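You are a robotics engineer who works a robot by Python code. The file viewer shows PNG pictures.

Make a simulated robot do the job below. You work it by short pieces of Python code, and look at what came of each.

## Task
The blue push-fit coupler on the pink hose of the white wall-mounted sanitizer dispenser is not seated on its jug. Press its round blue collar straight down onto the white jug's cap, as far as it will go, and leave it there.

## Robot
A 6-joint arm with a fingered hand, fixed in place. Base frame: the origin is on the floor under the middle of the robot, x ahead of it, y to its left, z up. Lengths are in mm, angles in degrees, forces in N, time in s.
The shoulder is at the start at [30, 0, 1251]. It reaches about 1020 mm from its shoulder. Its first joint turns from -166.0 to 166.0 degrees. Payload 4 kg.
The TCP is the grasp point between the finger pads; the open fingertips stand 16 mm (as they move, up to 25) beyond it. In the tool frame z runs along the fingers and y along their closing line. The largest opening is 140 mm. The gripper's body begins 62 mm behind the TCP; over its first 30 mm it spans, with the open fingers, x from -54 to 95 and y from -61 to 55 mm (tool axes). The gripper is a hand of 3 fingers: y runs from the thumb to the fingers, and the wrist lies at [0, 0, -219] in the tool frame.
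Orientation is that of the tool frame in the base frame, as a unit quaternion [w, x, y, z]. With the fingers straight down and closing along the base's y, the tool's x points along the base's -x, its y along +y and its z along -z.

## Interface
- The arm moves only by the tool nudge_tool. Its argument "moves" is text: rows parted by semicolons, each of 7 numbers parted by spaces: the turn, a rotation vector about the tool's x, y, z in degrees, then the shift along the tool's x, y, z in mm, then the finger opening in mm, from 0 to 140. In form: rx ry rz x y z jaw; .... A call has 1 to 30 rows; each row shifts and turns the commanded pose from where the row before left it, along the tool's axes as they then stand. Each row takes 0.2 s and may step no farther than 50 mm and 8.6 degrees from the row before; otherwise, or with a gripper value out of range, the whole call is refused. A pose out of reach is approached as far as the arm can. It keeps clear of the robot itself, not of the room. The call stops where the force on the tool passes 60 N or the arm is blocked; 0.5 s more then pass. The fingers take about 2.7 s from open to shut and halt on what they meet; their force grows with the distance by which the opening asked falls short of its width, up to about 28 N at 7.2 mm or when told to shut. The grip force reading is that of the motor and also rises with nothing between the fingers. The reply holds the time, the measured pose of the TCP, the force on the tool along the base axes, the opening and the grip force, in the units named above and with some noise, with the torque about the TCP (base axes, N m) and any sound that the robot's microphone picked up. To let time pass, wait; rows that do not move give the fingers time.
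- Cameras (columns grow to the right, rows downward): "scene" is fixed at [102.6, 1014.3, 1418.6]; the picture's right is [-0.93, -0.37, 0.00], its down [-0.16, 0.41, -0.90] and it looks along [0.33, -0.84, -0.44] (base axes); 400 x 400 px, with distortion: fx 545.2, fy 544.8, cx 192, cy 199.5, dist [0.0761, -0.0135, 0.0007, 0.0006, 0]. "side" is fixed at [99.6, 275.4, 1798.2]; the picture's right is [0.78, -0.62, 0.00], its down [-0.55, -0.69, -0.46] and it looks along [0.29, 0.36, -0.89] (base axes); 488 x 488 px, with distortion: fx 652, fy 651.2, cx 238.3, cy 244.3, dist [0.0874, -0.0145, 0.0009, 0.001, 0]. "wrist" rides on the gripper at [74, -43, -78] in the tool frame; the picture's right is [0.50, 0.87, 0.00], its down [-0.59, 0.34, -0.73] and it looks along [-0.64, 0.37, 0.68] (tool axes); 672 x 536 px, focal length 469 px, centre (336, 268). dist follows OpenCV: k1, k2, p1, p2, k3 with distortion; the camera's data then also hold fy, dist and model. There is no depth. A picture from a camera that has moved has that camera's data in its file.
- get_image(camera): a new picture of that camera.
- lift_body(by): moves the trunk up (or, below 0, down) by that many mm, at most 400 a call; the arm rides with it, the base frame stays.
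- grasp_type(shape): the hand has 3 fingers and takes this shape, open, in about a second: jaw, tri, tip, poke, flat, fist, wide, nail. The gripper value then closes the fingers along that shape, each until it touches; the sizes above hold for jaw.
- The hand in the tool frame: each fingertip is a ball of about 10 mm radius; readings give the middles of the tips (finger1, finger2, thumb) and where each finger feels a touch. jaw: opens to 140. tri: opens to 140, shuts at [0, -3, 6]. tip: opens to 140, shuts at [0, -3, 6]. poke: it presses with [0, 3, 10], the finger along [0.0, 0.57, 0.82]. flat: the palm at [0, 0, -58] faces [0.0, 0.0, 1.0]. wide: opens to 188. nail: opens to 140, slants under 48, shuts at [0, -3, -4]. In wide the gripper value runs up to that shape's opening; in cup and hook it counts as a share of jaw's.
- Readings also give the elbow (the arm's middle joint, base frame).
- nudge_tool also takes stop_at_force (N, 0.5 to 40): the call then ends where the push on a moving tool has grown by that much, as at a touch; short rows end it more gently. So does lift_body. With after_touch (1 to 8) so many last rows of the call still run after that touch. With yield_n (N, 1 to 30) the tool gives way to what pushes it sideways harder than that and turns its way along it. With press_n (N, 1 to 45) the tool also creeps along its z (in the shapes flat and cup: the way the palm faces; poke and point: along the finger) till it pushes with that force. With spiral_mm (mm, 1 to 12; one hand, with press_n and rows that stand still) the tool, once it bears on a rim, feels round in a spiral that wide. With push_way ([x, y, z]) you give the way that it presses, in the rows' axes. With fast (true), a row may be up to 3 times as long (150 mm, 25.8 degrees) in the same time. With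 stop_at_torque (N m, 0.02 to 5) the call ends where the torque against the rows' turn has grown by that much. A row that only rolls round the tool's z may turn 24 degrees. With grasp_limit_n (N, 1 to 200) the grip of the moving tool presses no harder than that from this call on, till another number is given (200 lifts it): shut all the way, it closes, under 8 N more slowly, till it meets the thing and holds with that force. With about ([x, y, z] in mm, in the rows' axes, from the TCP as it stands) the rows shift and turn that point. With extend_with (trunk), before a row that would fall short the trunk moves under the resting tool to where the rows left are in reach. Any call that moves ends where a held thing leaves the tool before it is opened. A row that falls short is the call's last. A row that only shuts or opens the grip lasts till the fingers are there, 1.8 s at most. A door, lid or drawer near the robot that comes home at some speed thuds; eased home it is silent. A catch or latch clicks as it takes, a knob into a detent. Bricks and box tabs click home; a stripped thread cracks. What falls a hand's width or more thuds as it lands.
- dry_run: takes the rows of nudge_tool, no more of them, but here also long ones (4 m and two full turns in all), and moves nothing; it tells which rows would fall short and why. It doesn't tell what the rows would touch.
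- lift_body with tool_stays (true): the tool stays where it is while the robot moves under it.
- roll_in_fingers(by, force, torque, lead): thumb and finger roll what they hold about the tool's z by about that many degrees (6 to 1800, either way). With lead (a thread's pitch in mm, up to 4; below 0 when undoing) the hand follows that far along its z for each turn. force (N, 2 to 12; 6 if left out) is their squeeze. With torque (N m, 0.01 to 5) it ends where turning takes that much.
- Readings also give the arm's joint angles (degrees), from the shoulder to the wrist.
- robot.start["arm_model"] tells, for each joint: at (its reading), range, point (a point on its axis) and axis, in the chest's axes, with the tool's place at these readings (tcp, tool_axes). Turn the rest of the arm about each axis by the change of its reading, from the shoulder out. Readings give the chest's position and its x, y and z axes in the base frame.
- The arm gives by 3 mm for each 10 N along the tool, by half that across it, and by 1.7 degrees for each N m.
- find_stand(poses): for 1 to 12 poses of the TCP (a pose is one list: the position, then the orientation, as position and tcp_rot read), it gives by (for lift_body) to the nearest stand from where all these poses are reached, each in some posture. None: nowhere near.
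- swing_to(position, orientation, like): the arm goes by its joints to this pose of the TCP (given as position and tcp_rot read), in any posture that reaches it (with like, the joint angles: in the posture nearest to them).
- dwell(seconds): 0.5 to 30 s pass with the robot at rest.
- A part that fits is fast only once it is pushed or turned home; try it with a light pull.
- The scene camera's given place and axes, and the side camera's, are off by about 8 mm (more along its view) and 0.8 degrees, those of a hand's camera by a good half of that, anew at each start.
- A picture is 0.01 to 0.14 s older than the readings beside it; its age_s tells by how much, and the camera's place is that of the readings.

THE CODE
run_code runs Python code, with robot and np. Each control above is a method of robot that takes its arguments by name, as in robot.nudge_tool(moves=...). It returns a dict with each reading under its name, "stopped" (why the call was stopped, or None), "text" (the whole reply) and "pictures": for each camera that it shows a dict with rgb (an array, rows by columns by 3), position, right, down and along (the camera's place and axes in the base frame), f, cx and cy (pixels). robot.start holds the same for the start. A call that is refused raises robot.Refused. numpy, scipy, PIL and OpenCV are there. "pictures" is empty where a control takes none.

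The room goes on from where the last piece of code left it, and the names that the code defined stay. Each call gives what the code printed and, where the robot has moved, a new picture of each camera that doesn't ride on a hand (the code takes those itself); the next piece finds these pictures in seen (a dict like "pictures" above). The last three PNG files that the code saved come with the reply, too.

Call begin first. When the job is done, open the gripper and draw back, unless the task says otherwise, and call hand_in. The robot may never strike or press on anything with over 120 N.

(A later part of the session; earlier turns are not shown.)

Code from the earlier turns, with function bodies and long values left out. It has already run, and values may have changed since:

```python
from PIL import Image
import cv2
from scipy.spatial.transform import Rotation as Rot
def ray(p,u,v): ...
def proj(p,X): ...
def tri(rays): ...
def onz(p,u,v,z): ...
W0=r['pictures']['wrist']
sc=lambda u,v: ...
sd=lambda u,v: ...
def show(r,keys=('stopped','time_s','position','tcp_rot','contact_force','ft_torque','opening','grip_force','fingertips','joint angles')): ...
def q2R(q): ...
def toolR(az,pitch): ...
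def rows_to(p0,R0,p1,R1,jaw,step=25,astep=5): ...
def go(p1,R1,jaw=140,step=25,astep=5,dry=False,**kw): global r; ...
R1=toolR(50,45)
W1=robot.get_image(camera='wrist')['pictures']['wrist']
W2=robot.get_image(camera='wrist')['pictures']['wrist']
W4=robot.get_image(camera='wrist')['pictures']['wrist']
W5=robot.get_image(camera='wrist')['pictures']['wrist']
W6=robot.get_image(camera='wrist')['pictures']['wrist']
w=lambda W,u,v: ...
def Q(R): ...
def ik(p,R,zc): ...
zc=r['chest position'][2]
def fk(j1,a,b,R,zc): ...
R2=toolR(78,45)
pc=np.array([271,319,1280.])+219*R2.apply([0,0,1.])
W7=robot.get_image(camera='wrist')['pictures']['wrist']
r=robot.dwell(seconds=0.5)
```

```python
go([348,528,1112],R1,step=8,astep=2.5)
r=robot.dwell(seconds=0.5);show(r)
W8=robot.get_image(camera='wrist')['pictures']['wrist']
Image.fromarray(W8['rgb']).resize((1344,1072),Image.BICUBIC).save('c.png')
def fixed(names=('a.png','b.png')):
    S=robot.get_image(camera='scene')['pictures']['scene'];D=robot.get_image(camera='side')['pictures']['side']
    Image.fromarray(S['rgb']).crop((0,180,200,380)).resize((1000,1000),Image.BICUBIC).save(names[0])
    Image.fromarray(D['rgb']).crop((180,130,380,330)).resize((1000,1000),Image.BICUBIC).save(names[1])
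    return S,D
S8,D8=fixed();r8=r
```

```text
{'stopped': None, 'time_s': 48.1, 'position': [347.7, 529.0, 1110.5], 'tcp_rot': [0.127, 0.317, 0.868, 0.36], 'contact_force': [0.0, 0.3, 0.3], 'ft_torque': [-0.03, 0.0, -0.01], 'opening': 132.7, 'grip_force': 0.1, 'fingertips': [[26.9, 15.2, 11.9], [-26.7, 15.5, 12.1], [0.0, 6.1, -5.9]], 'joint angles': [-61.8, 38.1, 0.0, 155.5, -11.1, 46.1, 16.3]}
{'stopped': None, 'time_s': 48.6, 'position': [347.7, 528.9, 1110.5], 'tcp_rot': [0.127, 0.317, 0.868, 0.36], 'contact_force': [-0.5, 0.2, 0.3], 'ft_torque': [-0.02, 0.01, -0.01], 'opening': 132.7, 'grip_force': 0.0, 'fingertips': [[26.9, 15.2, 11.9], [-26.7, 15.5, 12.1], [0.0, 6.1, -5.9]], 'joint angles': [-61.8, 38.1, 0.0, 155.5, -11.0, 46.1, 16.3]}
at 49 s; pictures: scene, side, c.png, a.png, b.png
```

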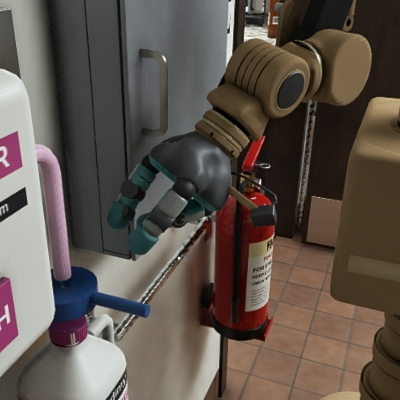

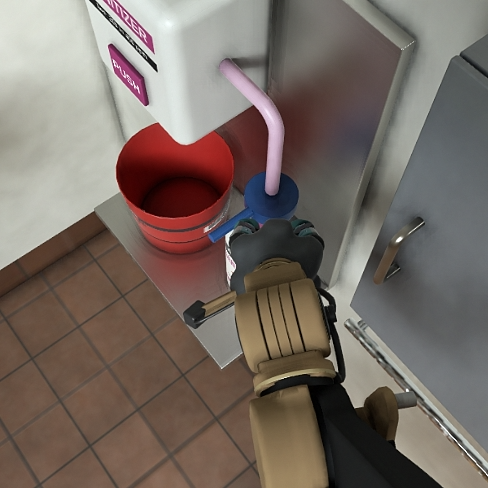

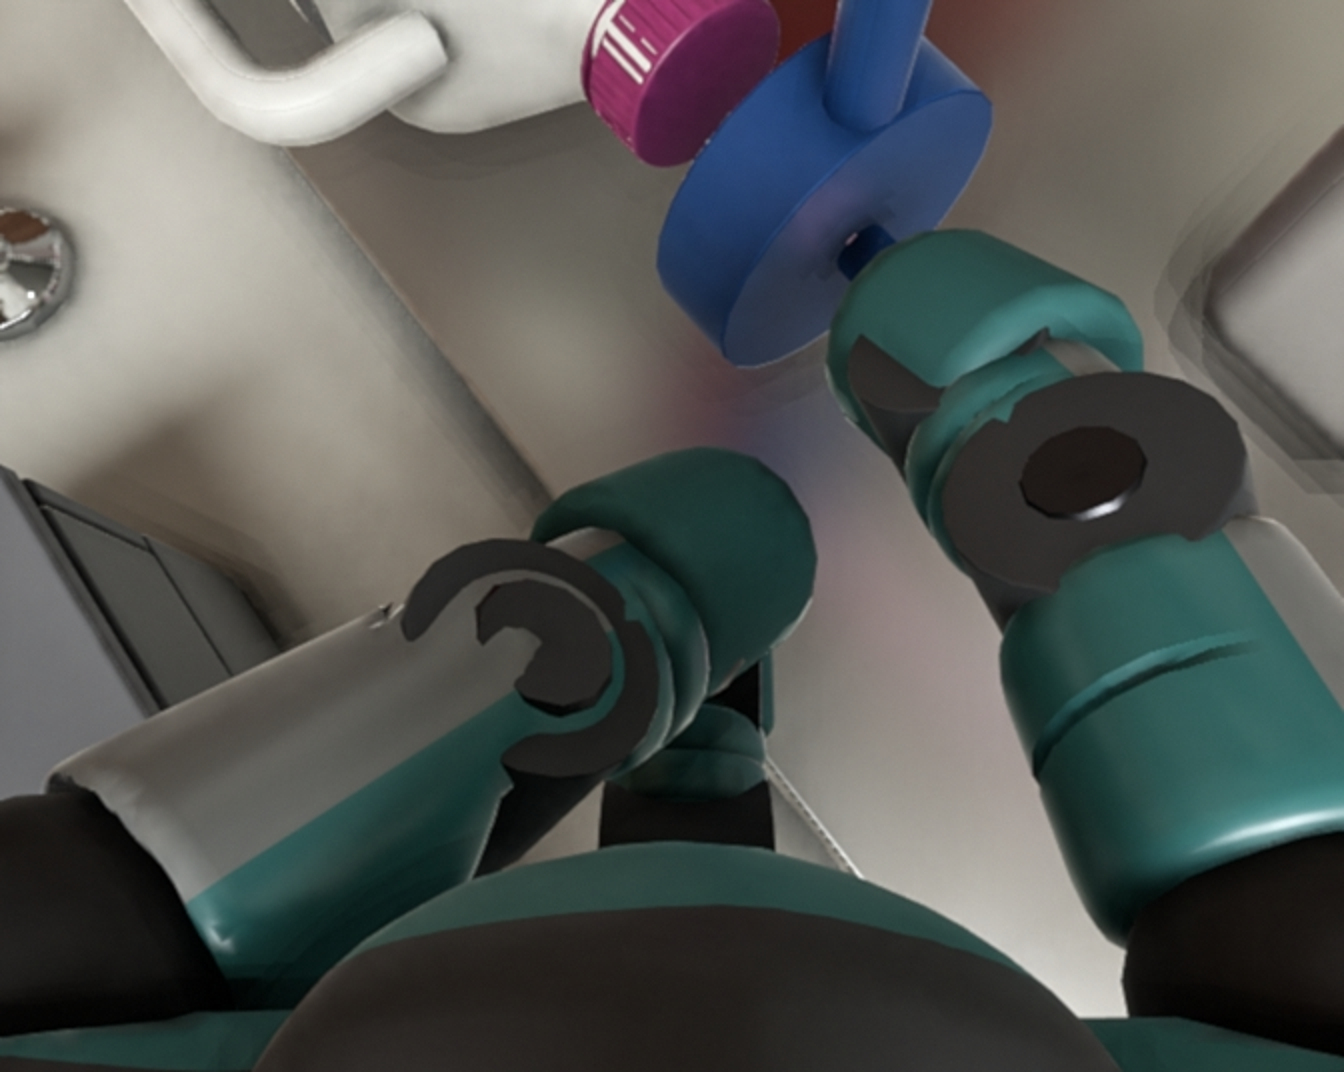

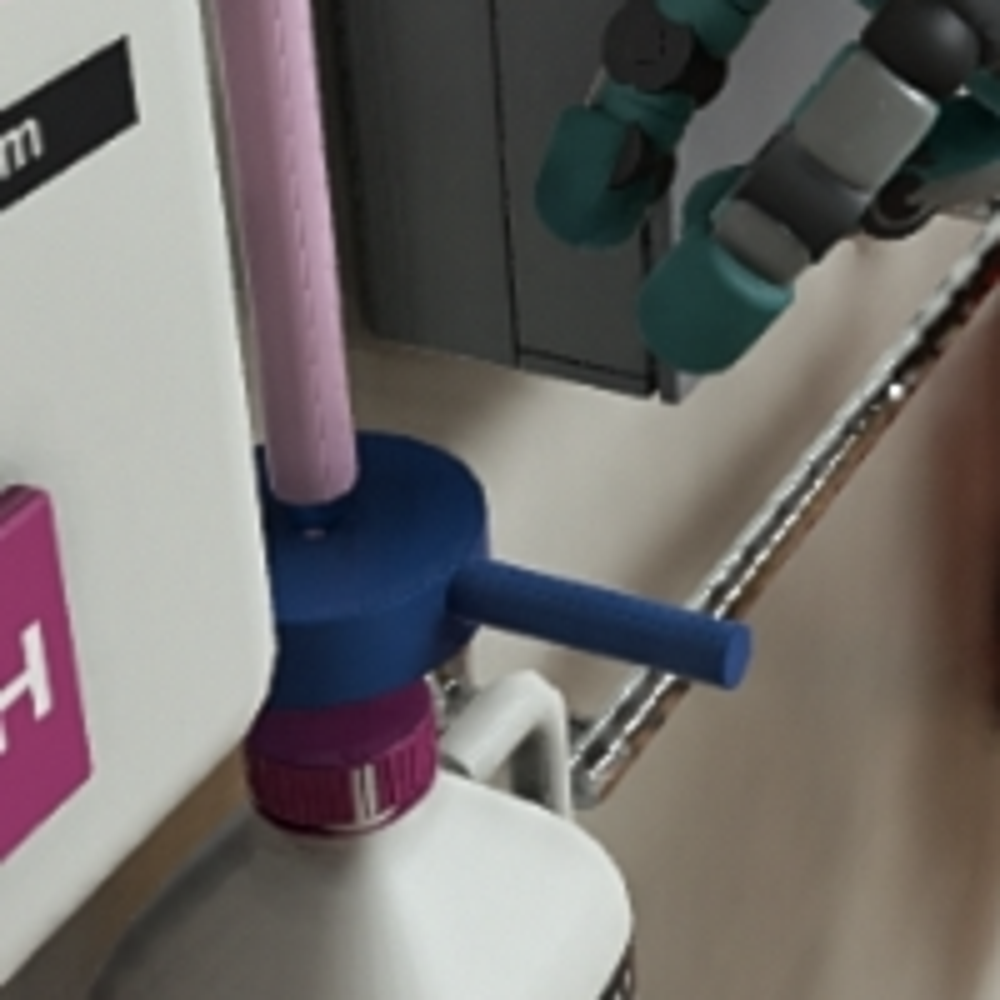

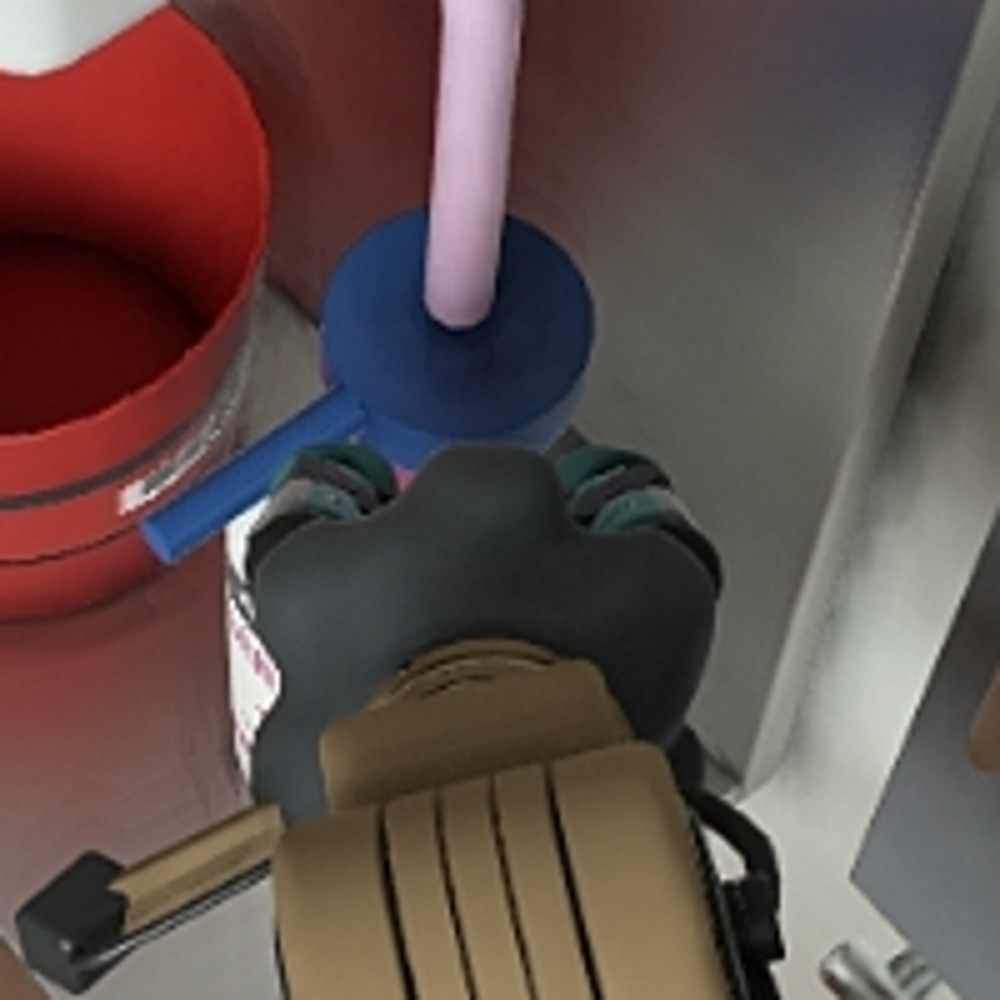

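```python
from scipy.optimize import least_squares
from scipy.spatial import ConvexHull
def mask(p,kind):
    a=p['rgb'].astype(float);R_,G_,B_=a[...,0],a[...,1],a[...,2]
    if kind=='blue': m=(B_>1.35*R_+8)&(B_>1.25*G_+3)
    else: m=(R_>1.7*G_+5)&(B_>1.3*G_+3)&(R_>1.15*B_)
    m=cv2.morphologyEx(m.astype(np.uint8),cv2.MORPH_OPEN,np.ones((3,3),np.uint8))
    return m
def contour(p,kind,near):
    m=mask(p,kind)
    cs,_=cv2.findContours(cv2.resize(m*255,None,fx=4,fy=4,interpolation=cv2.INTER_NEAREST),cv2.RETR_EXTERNAL,cv2.CHAIN_APPROX_NONE)
    c0=proj(p,near)[0]
    cs=[(c[:,0]+.5)/4-.5 for c in cs if len(c)>200]
    if not cs: return np.zeros((0,2))
    c=min(cs,key=lambda c:np.linalg.norm(c.mean(0)-c0))
    c=c[(c[:,1]>2)]
    return c[::8]
th=np.linspace(0,2*np.pi,72,endpoint=False)
def cyl(x,y,z0,z1,rad):
    return np.vstack([np.stack([x+rad*np.cos(th),y+rad*np.sin(th),np.full(72,z)],1) for z in (z0,z1)])
def adj(p,e):
    B=np.stack([p['right'],p['down'],p['along']],1)
    B2=B@Rot.from_rotvec(np.radians(e[:3])).as_matrix()
    q=dict(p);q['right'],q['down'],q['along']=B2.T;q['position']=np.array(p['position'])+B@e[3:6]
    return q
def sdist(p,X,c):
    h=ConvexHull(proj(p,X));return (c@h.equations[:,:2].T+h.equations[:,2]).max(1)
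Ws=[W0,W1,W2,W4,W5,W6,W7,W8]
CB=[contour(W,'blue',[414,608,1058]) for W in Ws];CM=[contour(W,'mag',[414,608,1015]) for W in Ws]
print([len(c) for c in CB],[len(c) for c in CM])
def res(v):
    out=[]
    for i,W in enumerate(Ws):
        q=adj(W,v[10:16])
        if len(CB[i]): out.append(sdist(q,cyl(*v[:5]),CB[i]))
        if len(CM[i]) and i!=1: out.append(sdist(q,cyl(*v[5:10]),CM[i]))
    out=np.concatenate(out)
    out=np.sign(out)*np.sqrt(np.log1p((out/fs)**2))*fs*0.3
    return np.concatenate([out,v[10:13]/0.4,v[13:16]/2.5])
v=np.array([412,610,1045,1070,35,412,610,1005,1022,20,0,0,0,0,0,0.])
for fs in (8,3,1.0):
    v=least_squares(res,v,x_scale=[1]*10+[.2]*3+[1]*3).x;print(v.round(2))
ims=[]
for i,W in enumerate(Ws):
    im=W['rgb'].copy();q=adj(W,v[10:16])
    for X in (cyl(*v[:5]),cyl(*v[5:10])):
        for u in proj(q,X): cv2.circle(im,tuple(np.round(u).astype(int)),0,(255,255,0),-1)
    c=proj(q,[v[0],v[1],1045])[0].astype(int);x0=int(np.clip(c[0]-110,0,672-220));y0=int(np.clip(c[1]-110,0,536-220))
    ims.append(cv2.resize(im[y0:y0+220,x0:x0+220],None,fx=2,fy=2,interpolation=cv2.INTER_CUBIC))
Image.fromarray(np.vstack([np.hstack(ims[:4]),np.hstack(ims[4:])])).save('a.png')
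```

```text
[89, 120, 175, 249, 258, 201, 336, 340] [86, 0, 62, 166, 175, 72, 155, 200]
[ 4.01510e+02  6.10120e+02  1.04146e+03  1.06044e+03  3.64600e+01
  4.11490e+02  6.14330e+02  9.95810e+02  1.00431e+03  2.22300e+01
 -8.80000e-01 -1.50000e-01 -4.40000e-01 -3.76000e+00 -1.03500e+01
 -6.06000e+00]
[ 4.05900e+02  6.08930e+02  1.04234e+03  1.06375e+03  3.51400e+01
  4.07660e+02  6.09270e+02  9.99570e+02  1.01107e+03  2.10300e+01
 -3.80000e-01  1.50000e-01 -1.20000e-01 -4.86000e+00 -6.16000e+00
 -1.27000e+00]
[ 4.07970e+02  6.09070e+02  1.04843e+03  1.07102e+03  3.51700e+01
  4.06710e+02  6.07730e+02  1.00677e+03  1.01980e+03  2.06000e+01
 -4.30000e-01  2.80000e-01  1.70000e-01 -1.89000e+00 -5.40000e-01
 -2.45000e+00]
at 49 s; pictures: a.png
```

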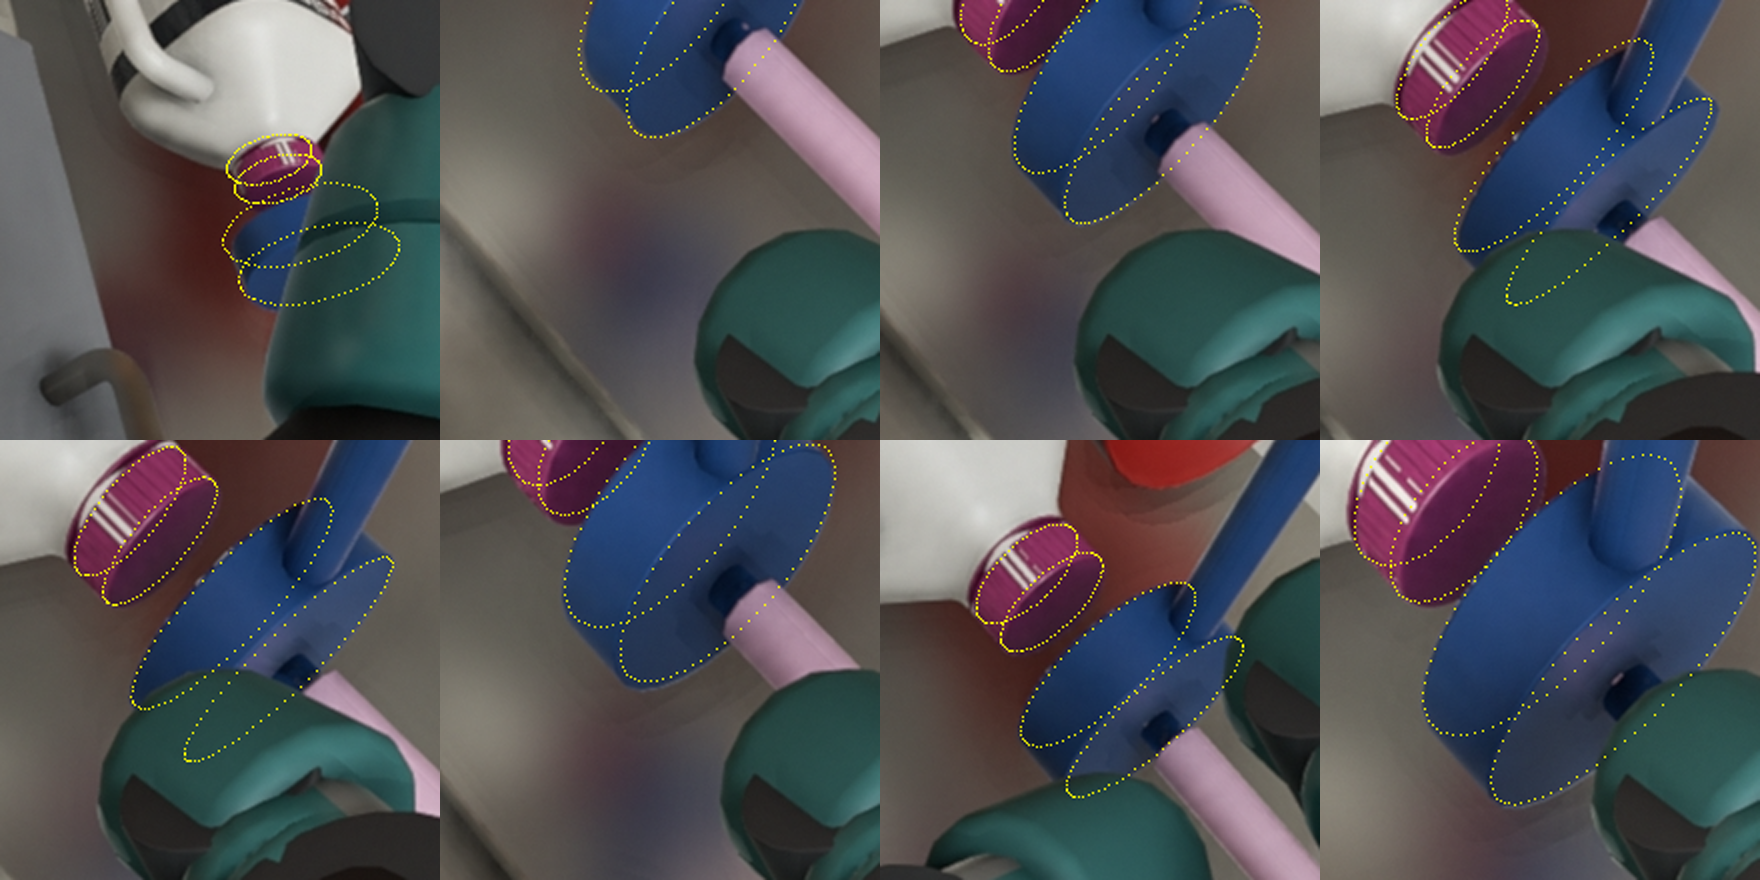

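```python
th=np.linspace(0,2*np.pi,720,endpoint=False)
def circ(x,y,z,rad): return np.stack([x+rad*np.cos(th),y+rad*np.sin(th),np.full(len(th),z)],1)
from scipy.spatial import cKDTree
def cd(p,X,pts):
    U=proj(p,X);pts=np.array(pts,float)/2-.25
    i=cKDTree(U).query(pts)[1];t=U[(i+1)%len(U)]-U[i-1];t/=np.linalg.norm(t,axis=1)[:,None]
    d=pts-U[i];return t[:,0]*d[:,1]-t[:,1]*d[:,0]
obs=[(W8,[(724,345),(745,366),(790,354),(820,334),(945,215),(975,165),(991,110),(980,93),(950,93),(850,152),(800,200),(755,265),(733,310)],[(657,262),(665,215),(700,157),(745,105),(790,60),(825,37)],[(640,145),(665,165),(690,160),(778,35),(700,20),(655,70),(635,120)]),
(W6,[(745,248),(722,225),(728,170),(765,105),(820,50),(935,22),(940,50),(920,105),(895,140),(820,213),(780,240)],[(668,150),(678,105),(705,55),(745,8)],[(670,84),(652,60),(665,20)]),
(W2,[(830,224),(815,205),(825,160),(860,95),(1000,5),(1011,35),(995,75),(965,115),(900,187),(865,212)],[(765,145),(775,100),(805,50),(840,5)],[(762,74),(745,50)]),
(W7,[(672,440),(700,400),(750,355),(826,368),(745,442)],[(624,400),(635,365),(680,315),(740,270),(780,258)],[(622,329),(608,310),(640,262),(695,232),(709,245),(690,285),(655,317)]),
(W5,[(1121,122),(1108,165),(1065,222)],[(859,250),(875,205),(918,148),(975,95),(1020,66)],[(848,166),(833,148),(860,92),(925,42),(948,58),(930,105),(885,150)])]
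def res2(v,prior=(0.4,2.5)):
    out=[]
    for W,top,bot,cap in obs:
        q=adj(W,v[9:15])
        out+= [cd(q,circ(v[0],v[1],v[3],v[4]),top),cd(q,circ(v[0],v[1],v[2],v[4]),bot),cd(q,circ(v[5],v[6],v[7],v[8]),cap)]
    return np.concatenate([np.concatenate(out)/2.5,v[9:12]/prior[0],v[12:15]/prior[1]])
for pr in [(0.001,0.001),(0.4,2.5),(1,6)]:
    s=least_squares(res2,np.array([410,610,1048,1071,35,410,610,1020,20,0,0,0,0,0,0.]),args=(pr,),x_scale=[1]*9+[.2]*3+[1]*3)
    print(s.x.round(2),np.sqrt(np.mean((s.fun[:-6]*2.5)**2)))
# fingertips in the fixed cameras
Rt=q2R(r8['tcp_rot']);tips=np.array(r8['position'])+Rt.apply(r8['fingertips'])
print(tips.round(1))
print('scene',(proj(S8,tips)+.4-[0,180])*5)
print('side',(proj(D8,tips)+.4-[180,130])*5)
print('wrist',(proj(W8,tips)+.25)*2)
```

```text
[ 411.15  611.02 1047.19 1069.19   36.14  413.81  613.86 1017.     21.26
   -0.      0.      0.     -0.      0.     -0.  ] 1.7561274504780073
[ 4.10840e+02  6.08380e+02  1.04902e+03  1.07089e+03  3.63400e+01
  4.13390e+02  6.11070e+02  1.01910e+03  2.11700e+01 -3.50000e-01
  3.00000e-02  3.60000e-01 -1.62000e+00  9.50000e-01 -1.33000e+00] 1.5241298056645018
[ 4.11390e+02  6.06370e+02  1.04934e+03  1.07117e+03  3.64100e+01
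  4.13970e+02  6.09130e+02  1.01937e+03  2.11300e+01 -3.90000e-01
 -9.00000e-02  5.60000e-01 -2.85000e+00  2.19000e+00 -1.50000e+00] 1.4927050237755803
[[ 339.4  560.9 1113. ]
 [ 380.7  526.7 1112.7]
 [ 347.9  529.  1119. ]]
scene [[717.48702446 335.04305971]
 [622.56378415 231.87796731]
 [745.35787159 237.58835961]]
side [[331.62348431 523.31276205]
 [555.89361743 527.1981414 ]
 [445.27197175 584.49367662]]
wrist [[879.93608028 373.99196098]
 [659.78484759 614.71211493]
 [699.84152675 590.21095967]]
at 49 s; pictures: none, as the robot has not moved
```

```python
C=np.array([411.5,608.5,1070.5])
R3=toolR(50,50);f=np.array([np.cos(np.radians(50)),np.sin(np.radians(50)),0]);left=np.array([-f[1],f[0],0]);up=np.array([0,0,1.])
mid=np.array([0,15.3,12.])
def tcp_for(back,h,lat=0): return C-back*f+lat*left+(10+h)*up-R3.apply(mid)
def tipsrel():
    T=np.array(r['position'])+q2R(r['tcp_rot']).apply(r['fingertips'])-C
    return np.stack([T@f,T@left,T@up-10],1).round(1)
go(tcp_for(7,-40),R3,dry=True,step=8,astep=2)
go(tcp_for(38,14),R3,step=6,astep=1.5,stop_at_force=5)
r=robot.dwell(seconds=0.5);show(r);print(tipsrel())
W9=robot.get_image(camera='wrist')['pictures']['wrist']
Image.fromarray(W9['rgb']).resize((1344,1072),Image.BICUBIC).save('c.png')
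S9,D9=fixed();r9=r
```

```text
every row is in reach
fingertips at the last pose, as now bent (base frame): [[387.0, 619.0, 1041.0], [429.0, 585.0, 1042.0], [396.0, 588.0, 1049.0]]
{'stopped': None, 'time_s': 51.0, 'position': [375.9, 565.1, 1094.0], 'tcp_rot': [0.119, 0.322, 0.882, 0.323], 'contact_force': [0.0, 0.1, 0.1], 'ft_torque': [0.01, 0.01, -0.02], 'opening': 132.7, 'grip_force': 0.0, 'fingertips': [[26.9, 15.2, 11.9], [-26.7, 15.5, 12.1], [0.0, 6.1, -5.9]], 'joint angles': [-60.9, 43.3, 0.0, 149.2, -9.4, 50.7, 14.4]}
{'stopped': None, 'time_s': 51.5, 'position': [375.8, 565.0, 1094.1], 'tcp_rot': [0.119, 0.322, 0.882, 0.323], 'contact_force': [0.4, -1.0, -0.6], 'ft_torque': [0.0, -0.02, 0.06], 'opening': 132.7, 'grip_force': 0.2, 'fingertips': [[26.9, 15.2, 11.9], [-26.7, 15.5, 12.1], [0.0, 6.1, -5.9]], 'joint angles': [-60.9, 43.2, 0.0, 149.2, -9.4, 50.6, 14.4]}
[[-36.9  26.2  14.3]
 [-36.7 -27.4  14.4]
 [-55.4  -0.6  22. ]]
at 52 s; pictures: scene, side, c.png, a.png, b.png
```

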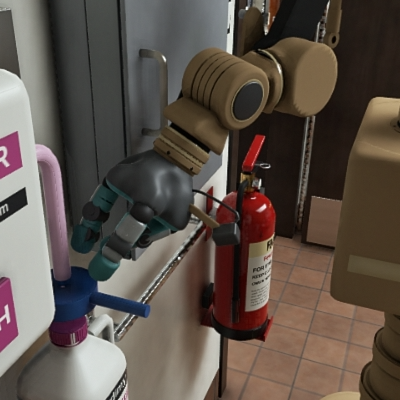

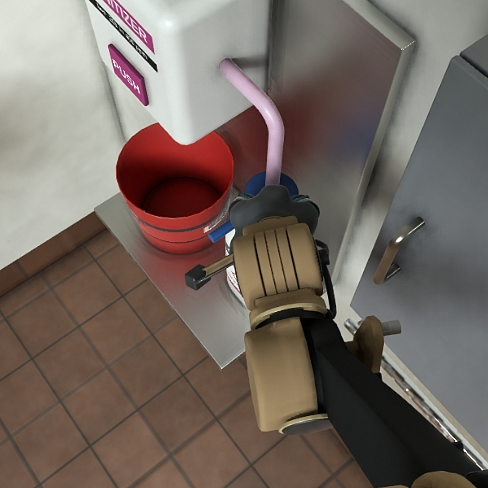

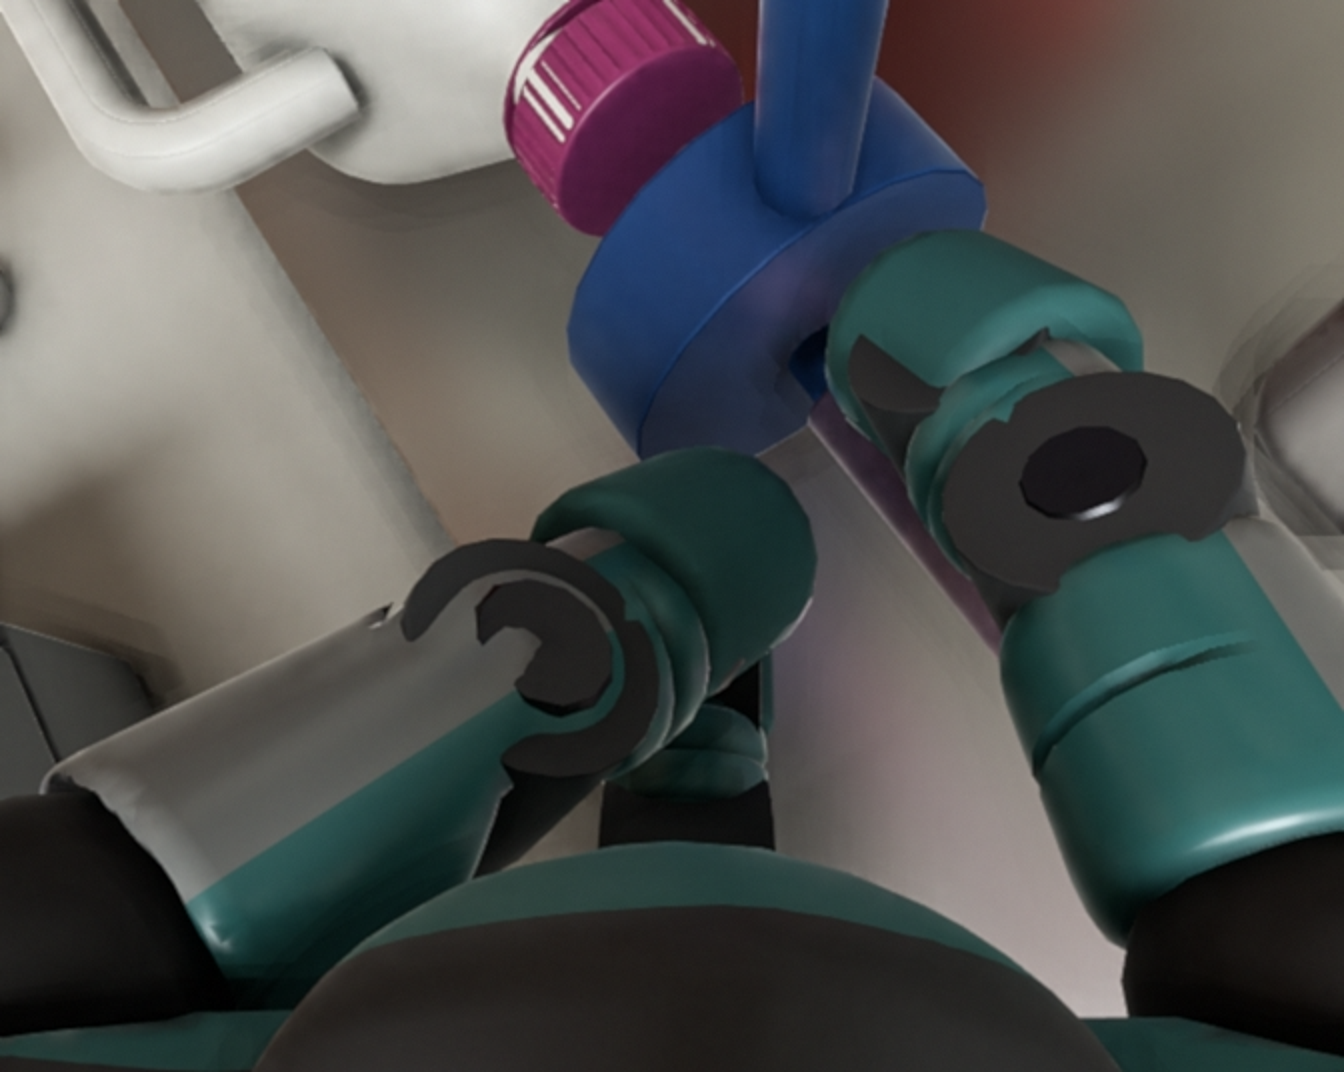

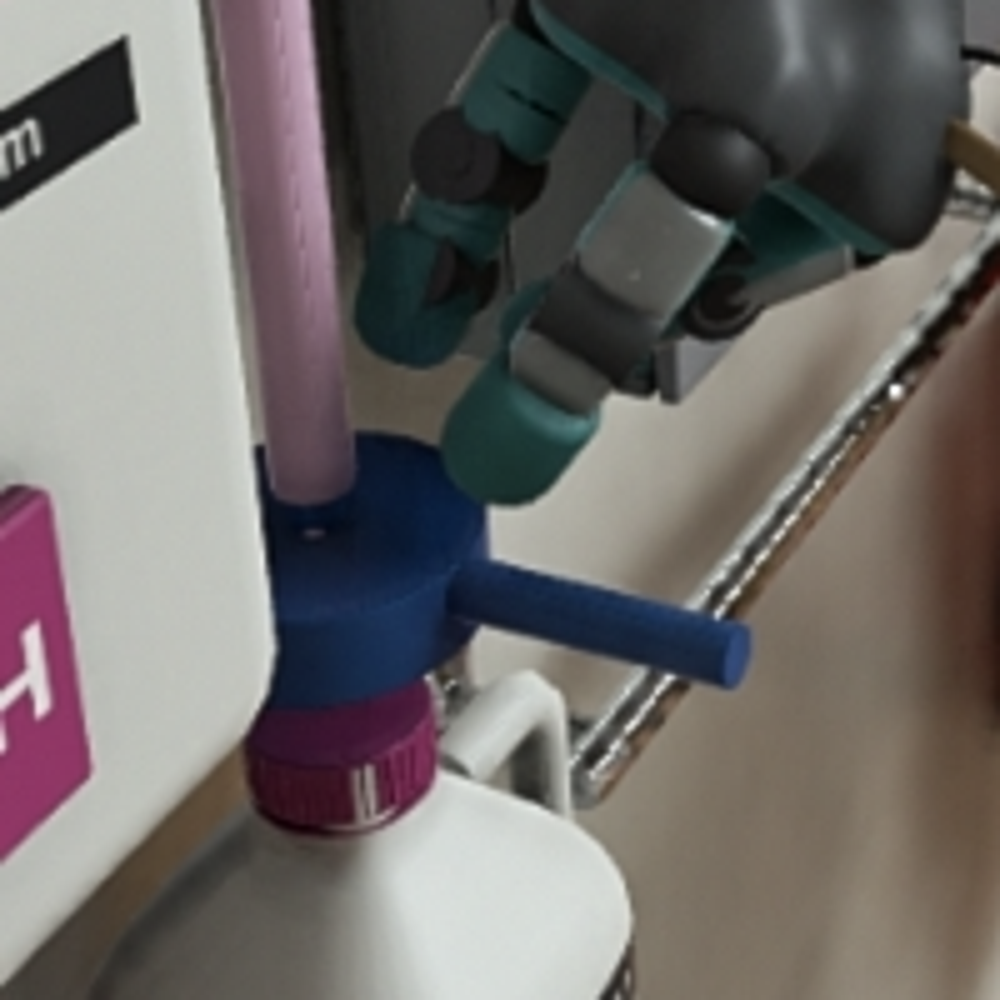

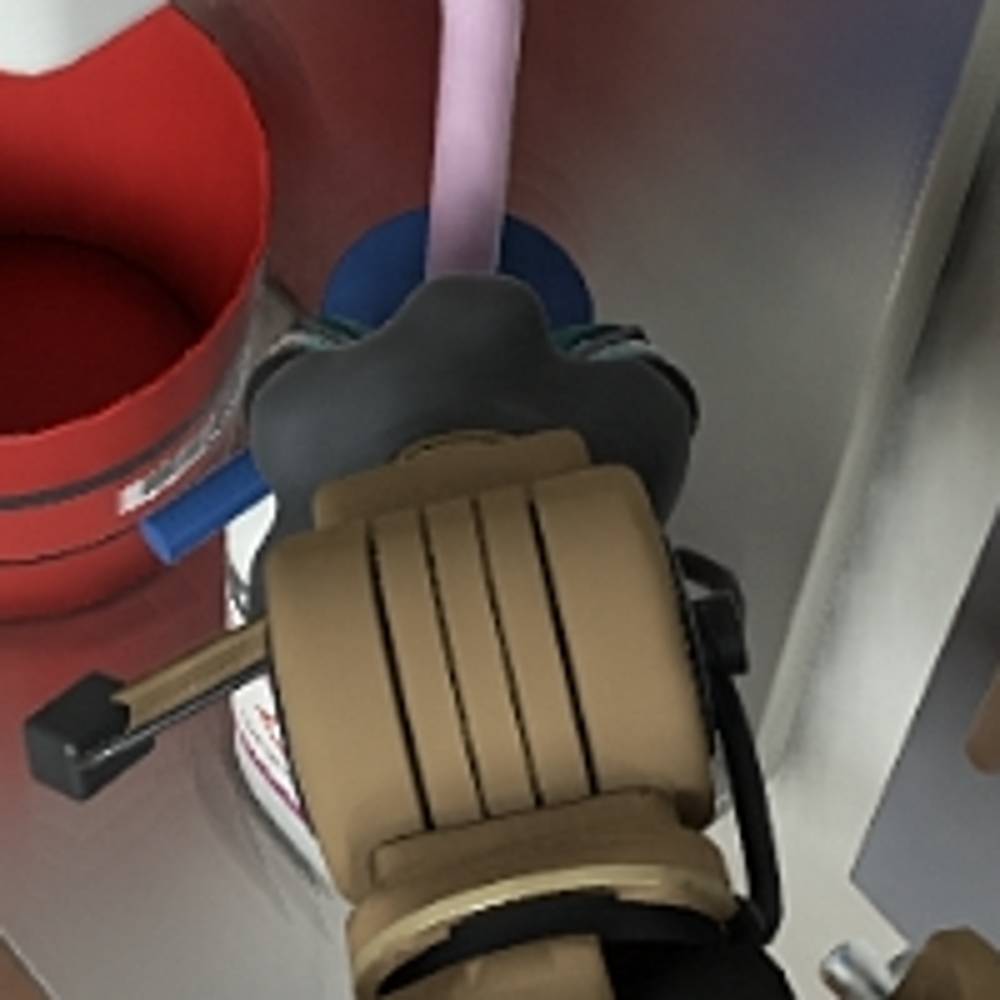

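```python
go(tcp_for(8,8),R3,step=3,astep=1.5,stop_at_force=3)
r=robot.dwell(seconds=0.5);show(r);print(tipsrel());print(r['text'])
W10=robot.get_image(camera='wrist')['pictures']['wrist']
Image.fromarray(W10['rgb']).resize((1344,1072),Image.BICUBIC).save('c.png')
S10,D10=fixed();r10=r
```

```text
{'stopped': None, 'time_s': 54.1, 'position': [394.1, 587.2, 1087.4], 'tcp_rot': [0.119, 0.323, 0.883, 0.32], 'contact_force': [-0.1, -0.4, 0.6], 'ft_torque': [-0.01, -0.02, 0.0], 'opening': 132.7, 'grip_force': 0.1, 'fingertips': [[26.9, 15.2, 11.9], [-26.7, 15.5, 12.1], [0.0, 6.1, -5.9]], 'joint angles': [-60.5, 46.6, 0.0, 146.1, -9.0, 51.0, 13.8]}
{'stopped': None, 'time_s': 54.6, 'position': [394.0, 587.0, 1087.4], 'tcp_rot': [0.119, 0.323, 0.883, 0.32], 'contact_force': [-0.3, 0.2, 0.4], 'ft_torque': [0.01, -0.02, -0.01], 'opening': 132.7, 'grip_force': 0.1, 'fingertips': [[26.9, 15.2, 11.9], [-26.7, 15.5, 12.1], [0.0, 6.1, -5.9]], 'joint angles': [-60.5, 46.6, 0.0, 146.2, -9.0, 51.0, 13.8]}
[[ -8.3  26.4   7.4]
 [ -8.2 -27.2   7.7]
 [-26.8  -0.4  15.3]]
time_s: 54.6
position: [394.0, 587.0, 1087.4]
tcp_rot: [0.119, 0.323, 0.883, 0.32]
contact_force: [-0.3, 0.2, 0.4]
mean force: [0.14, 0.25, 0.27]
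ft_torque: [0.01, -0.02, -0.01]
opening: 132.7
grip_force: 0.1
shape: flat
fingertips: [[26.9, 15.2, 11.9], [-26.7, 15.5, 12.1], [0.0, 6.1, -5.9]]
joint angles: [-60.5, 46.6, 0.0, 146.2, -9.0, 51.0, 13.8]
elbow: [160.3, 230.2, 1535.5]
trunk travel left (down, up): [-285.0, 305.0]
chest position: [-1.4, 0.6, 1285.4]
chest axes: [[1.0, 0.0, -0.0001], [0.0, 1.0, -0.0003], [0.0001, 0.0003, 1.0]]
stops so far: 2
at 55 s; pictures: scene, side, c.png, a.png, b.png
```

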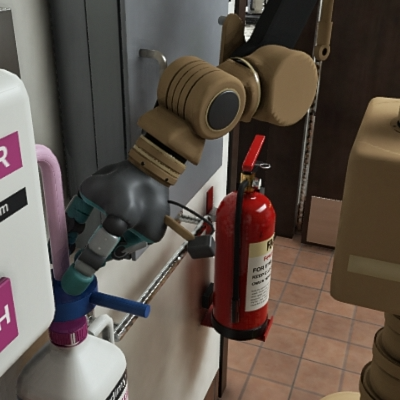

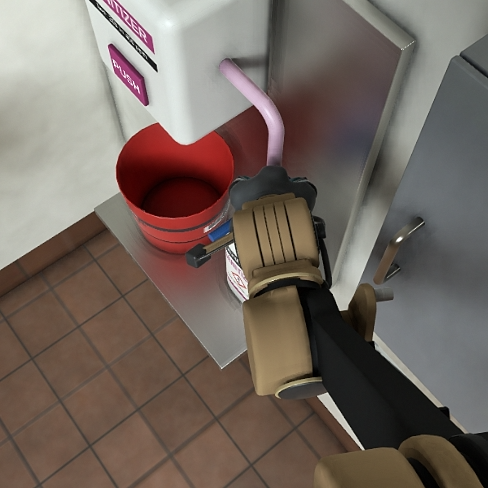

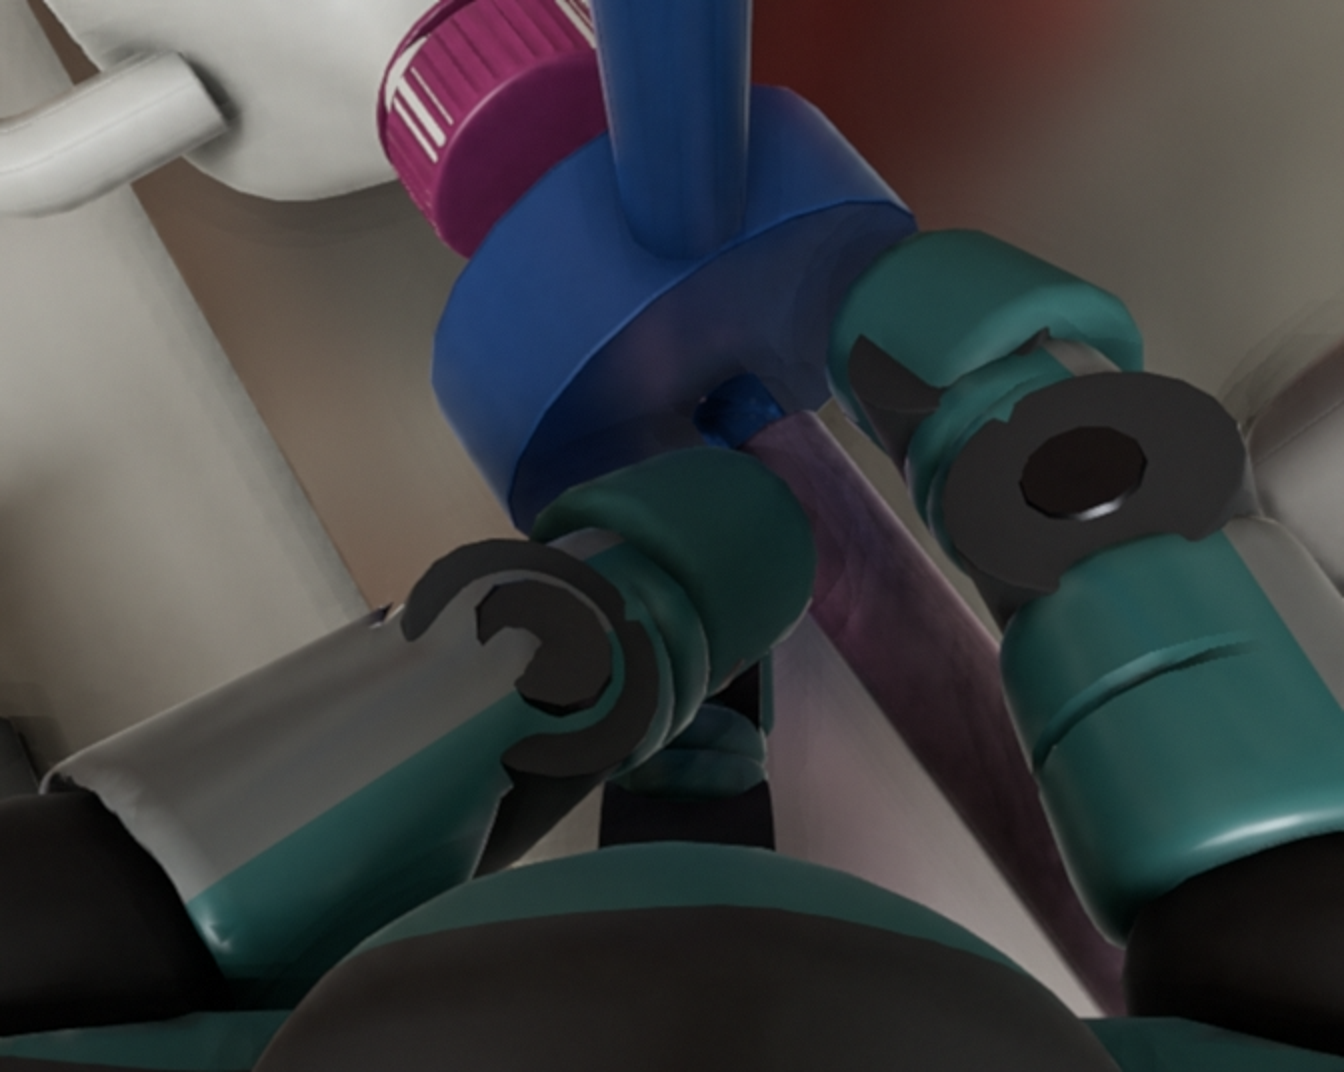

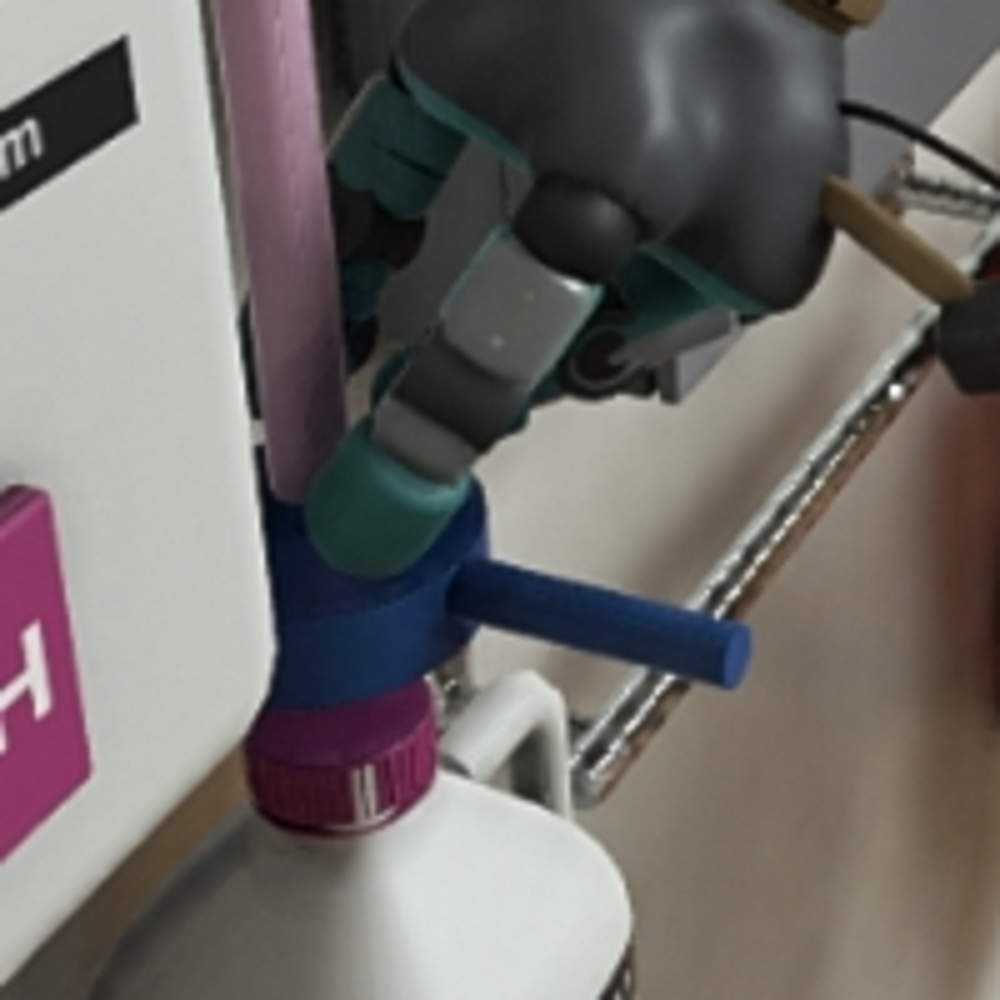

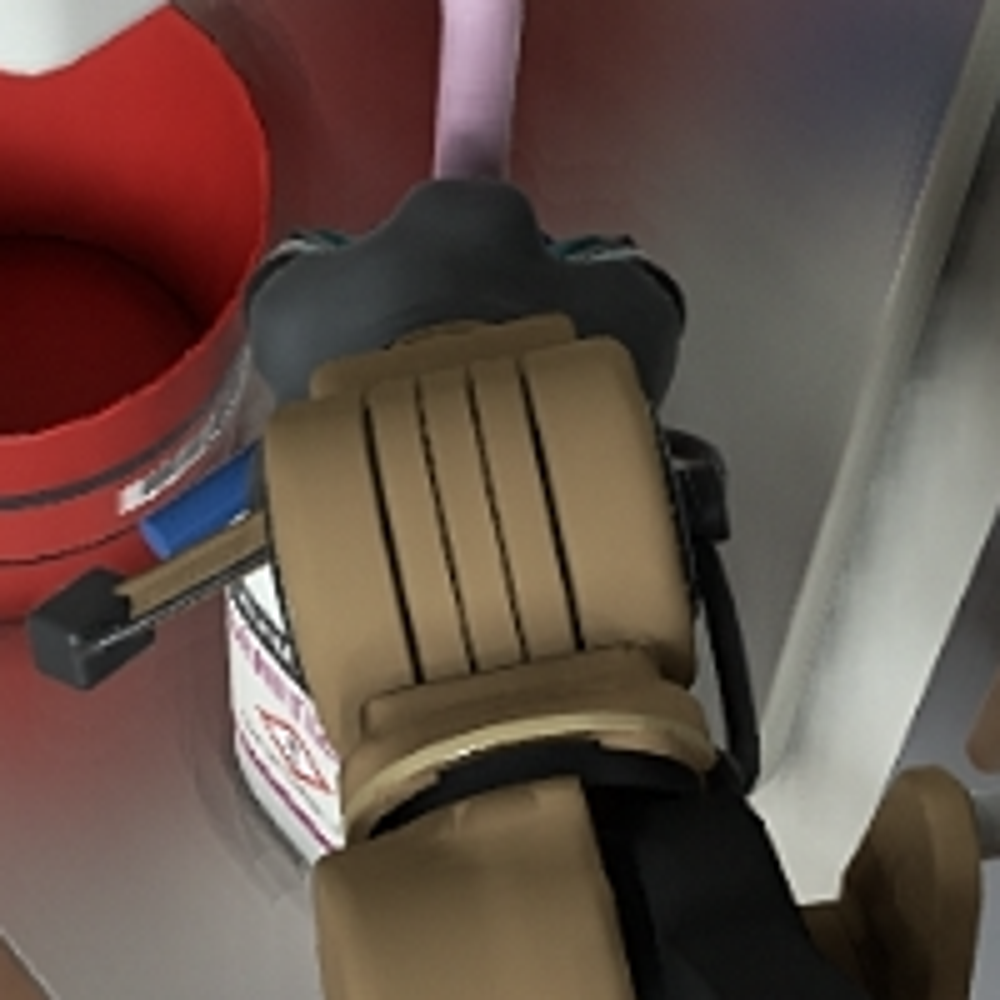

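```python
for z in (1230,1270,1310): print('knob',onz(D10,394,293,z).round())
def down(d,step=1.5,**kw):
    global r
    R=q2R(r['tcp_rot']);n=int(np.ceil(abs(d)/step));v=R.inv().apply([0,0,-d/n])
    r=robot.nudge_tool(moves='; '.join([f'0 0 0 {v[0]:.3f} {v[1]:.3f} {v[2]:.3f} 140']*n),**kw)
    print(r['text']);print(tipsrel())
down(14,stop_at_force=4)
W11=robot.get_image(camera='wrist')['pictures']['wrist']
Image.fromarray(W11['rgb']).resize((1344,1072),Image.BICUBIC).save('c.png')
S11,D11=fixed(('a.png','/tmp/b.png'))
```

```text
knob [ 368.  376. 1230.]
knob [ 349.  369. 1270.]
knob [ 330.  362. 1310.]
time_s: 57.0
position: [392.4, 587.2, 1073.4]
tcp_rot: [0.118, 0.323, 0.883, 0.32]
contact_force: [-0.3, -0.1, 1.5]
ft_torque: [0.06, 0.0, 0.03]
opening: 132.7
grip_force: 0.1
shape: flat
fingertips: [[26.9, 15.2, 11.9], [-26.7, 15.5, 12.1], [0.0, 6.1, -5.9]]
touch: [[33.1, 12.3, 24.0], -, -]
joint angles: [-60.4, 48.5, 0.0, 148.0, -8.9, 50.9, 13.7]
elbow: [165.1, 238.4, 1526.7]
joints allow a turn about the tool's z of: [160.0, -180.0]
trunk travel left (down, up): [-285.0, 305.0]
chest position: [-1.5, 0.5, 1285.4]
chest axes: [[1.0, 0.0, -0.0001], [0.0, 1.0, -0.0002], [0.0001, 0.0002, 1.0]]
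stops so far: 2
[[ -9.2  27.8  -6.5]
 [ -9.  -25.8  -6.4]
 [-27.7   1.    1.3]]
at 57 s; pictures: scene, side, c.png, a.png, b.png
```

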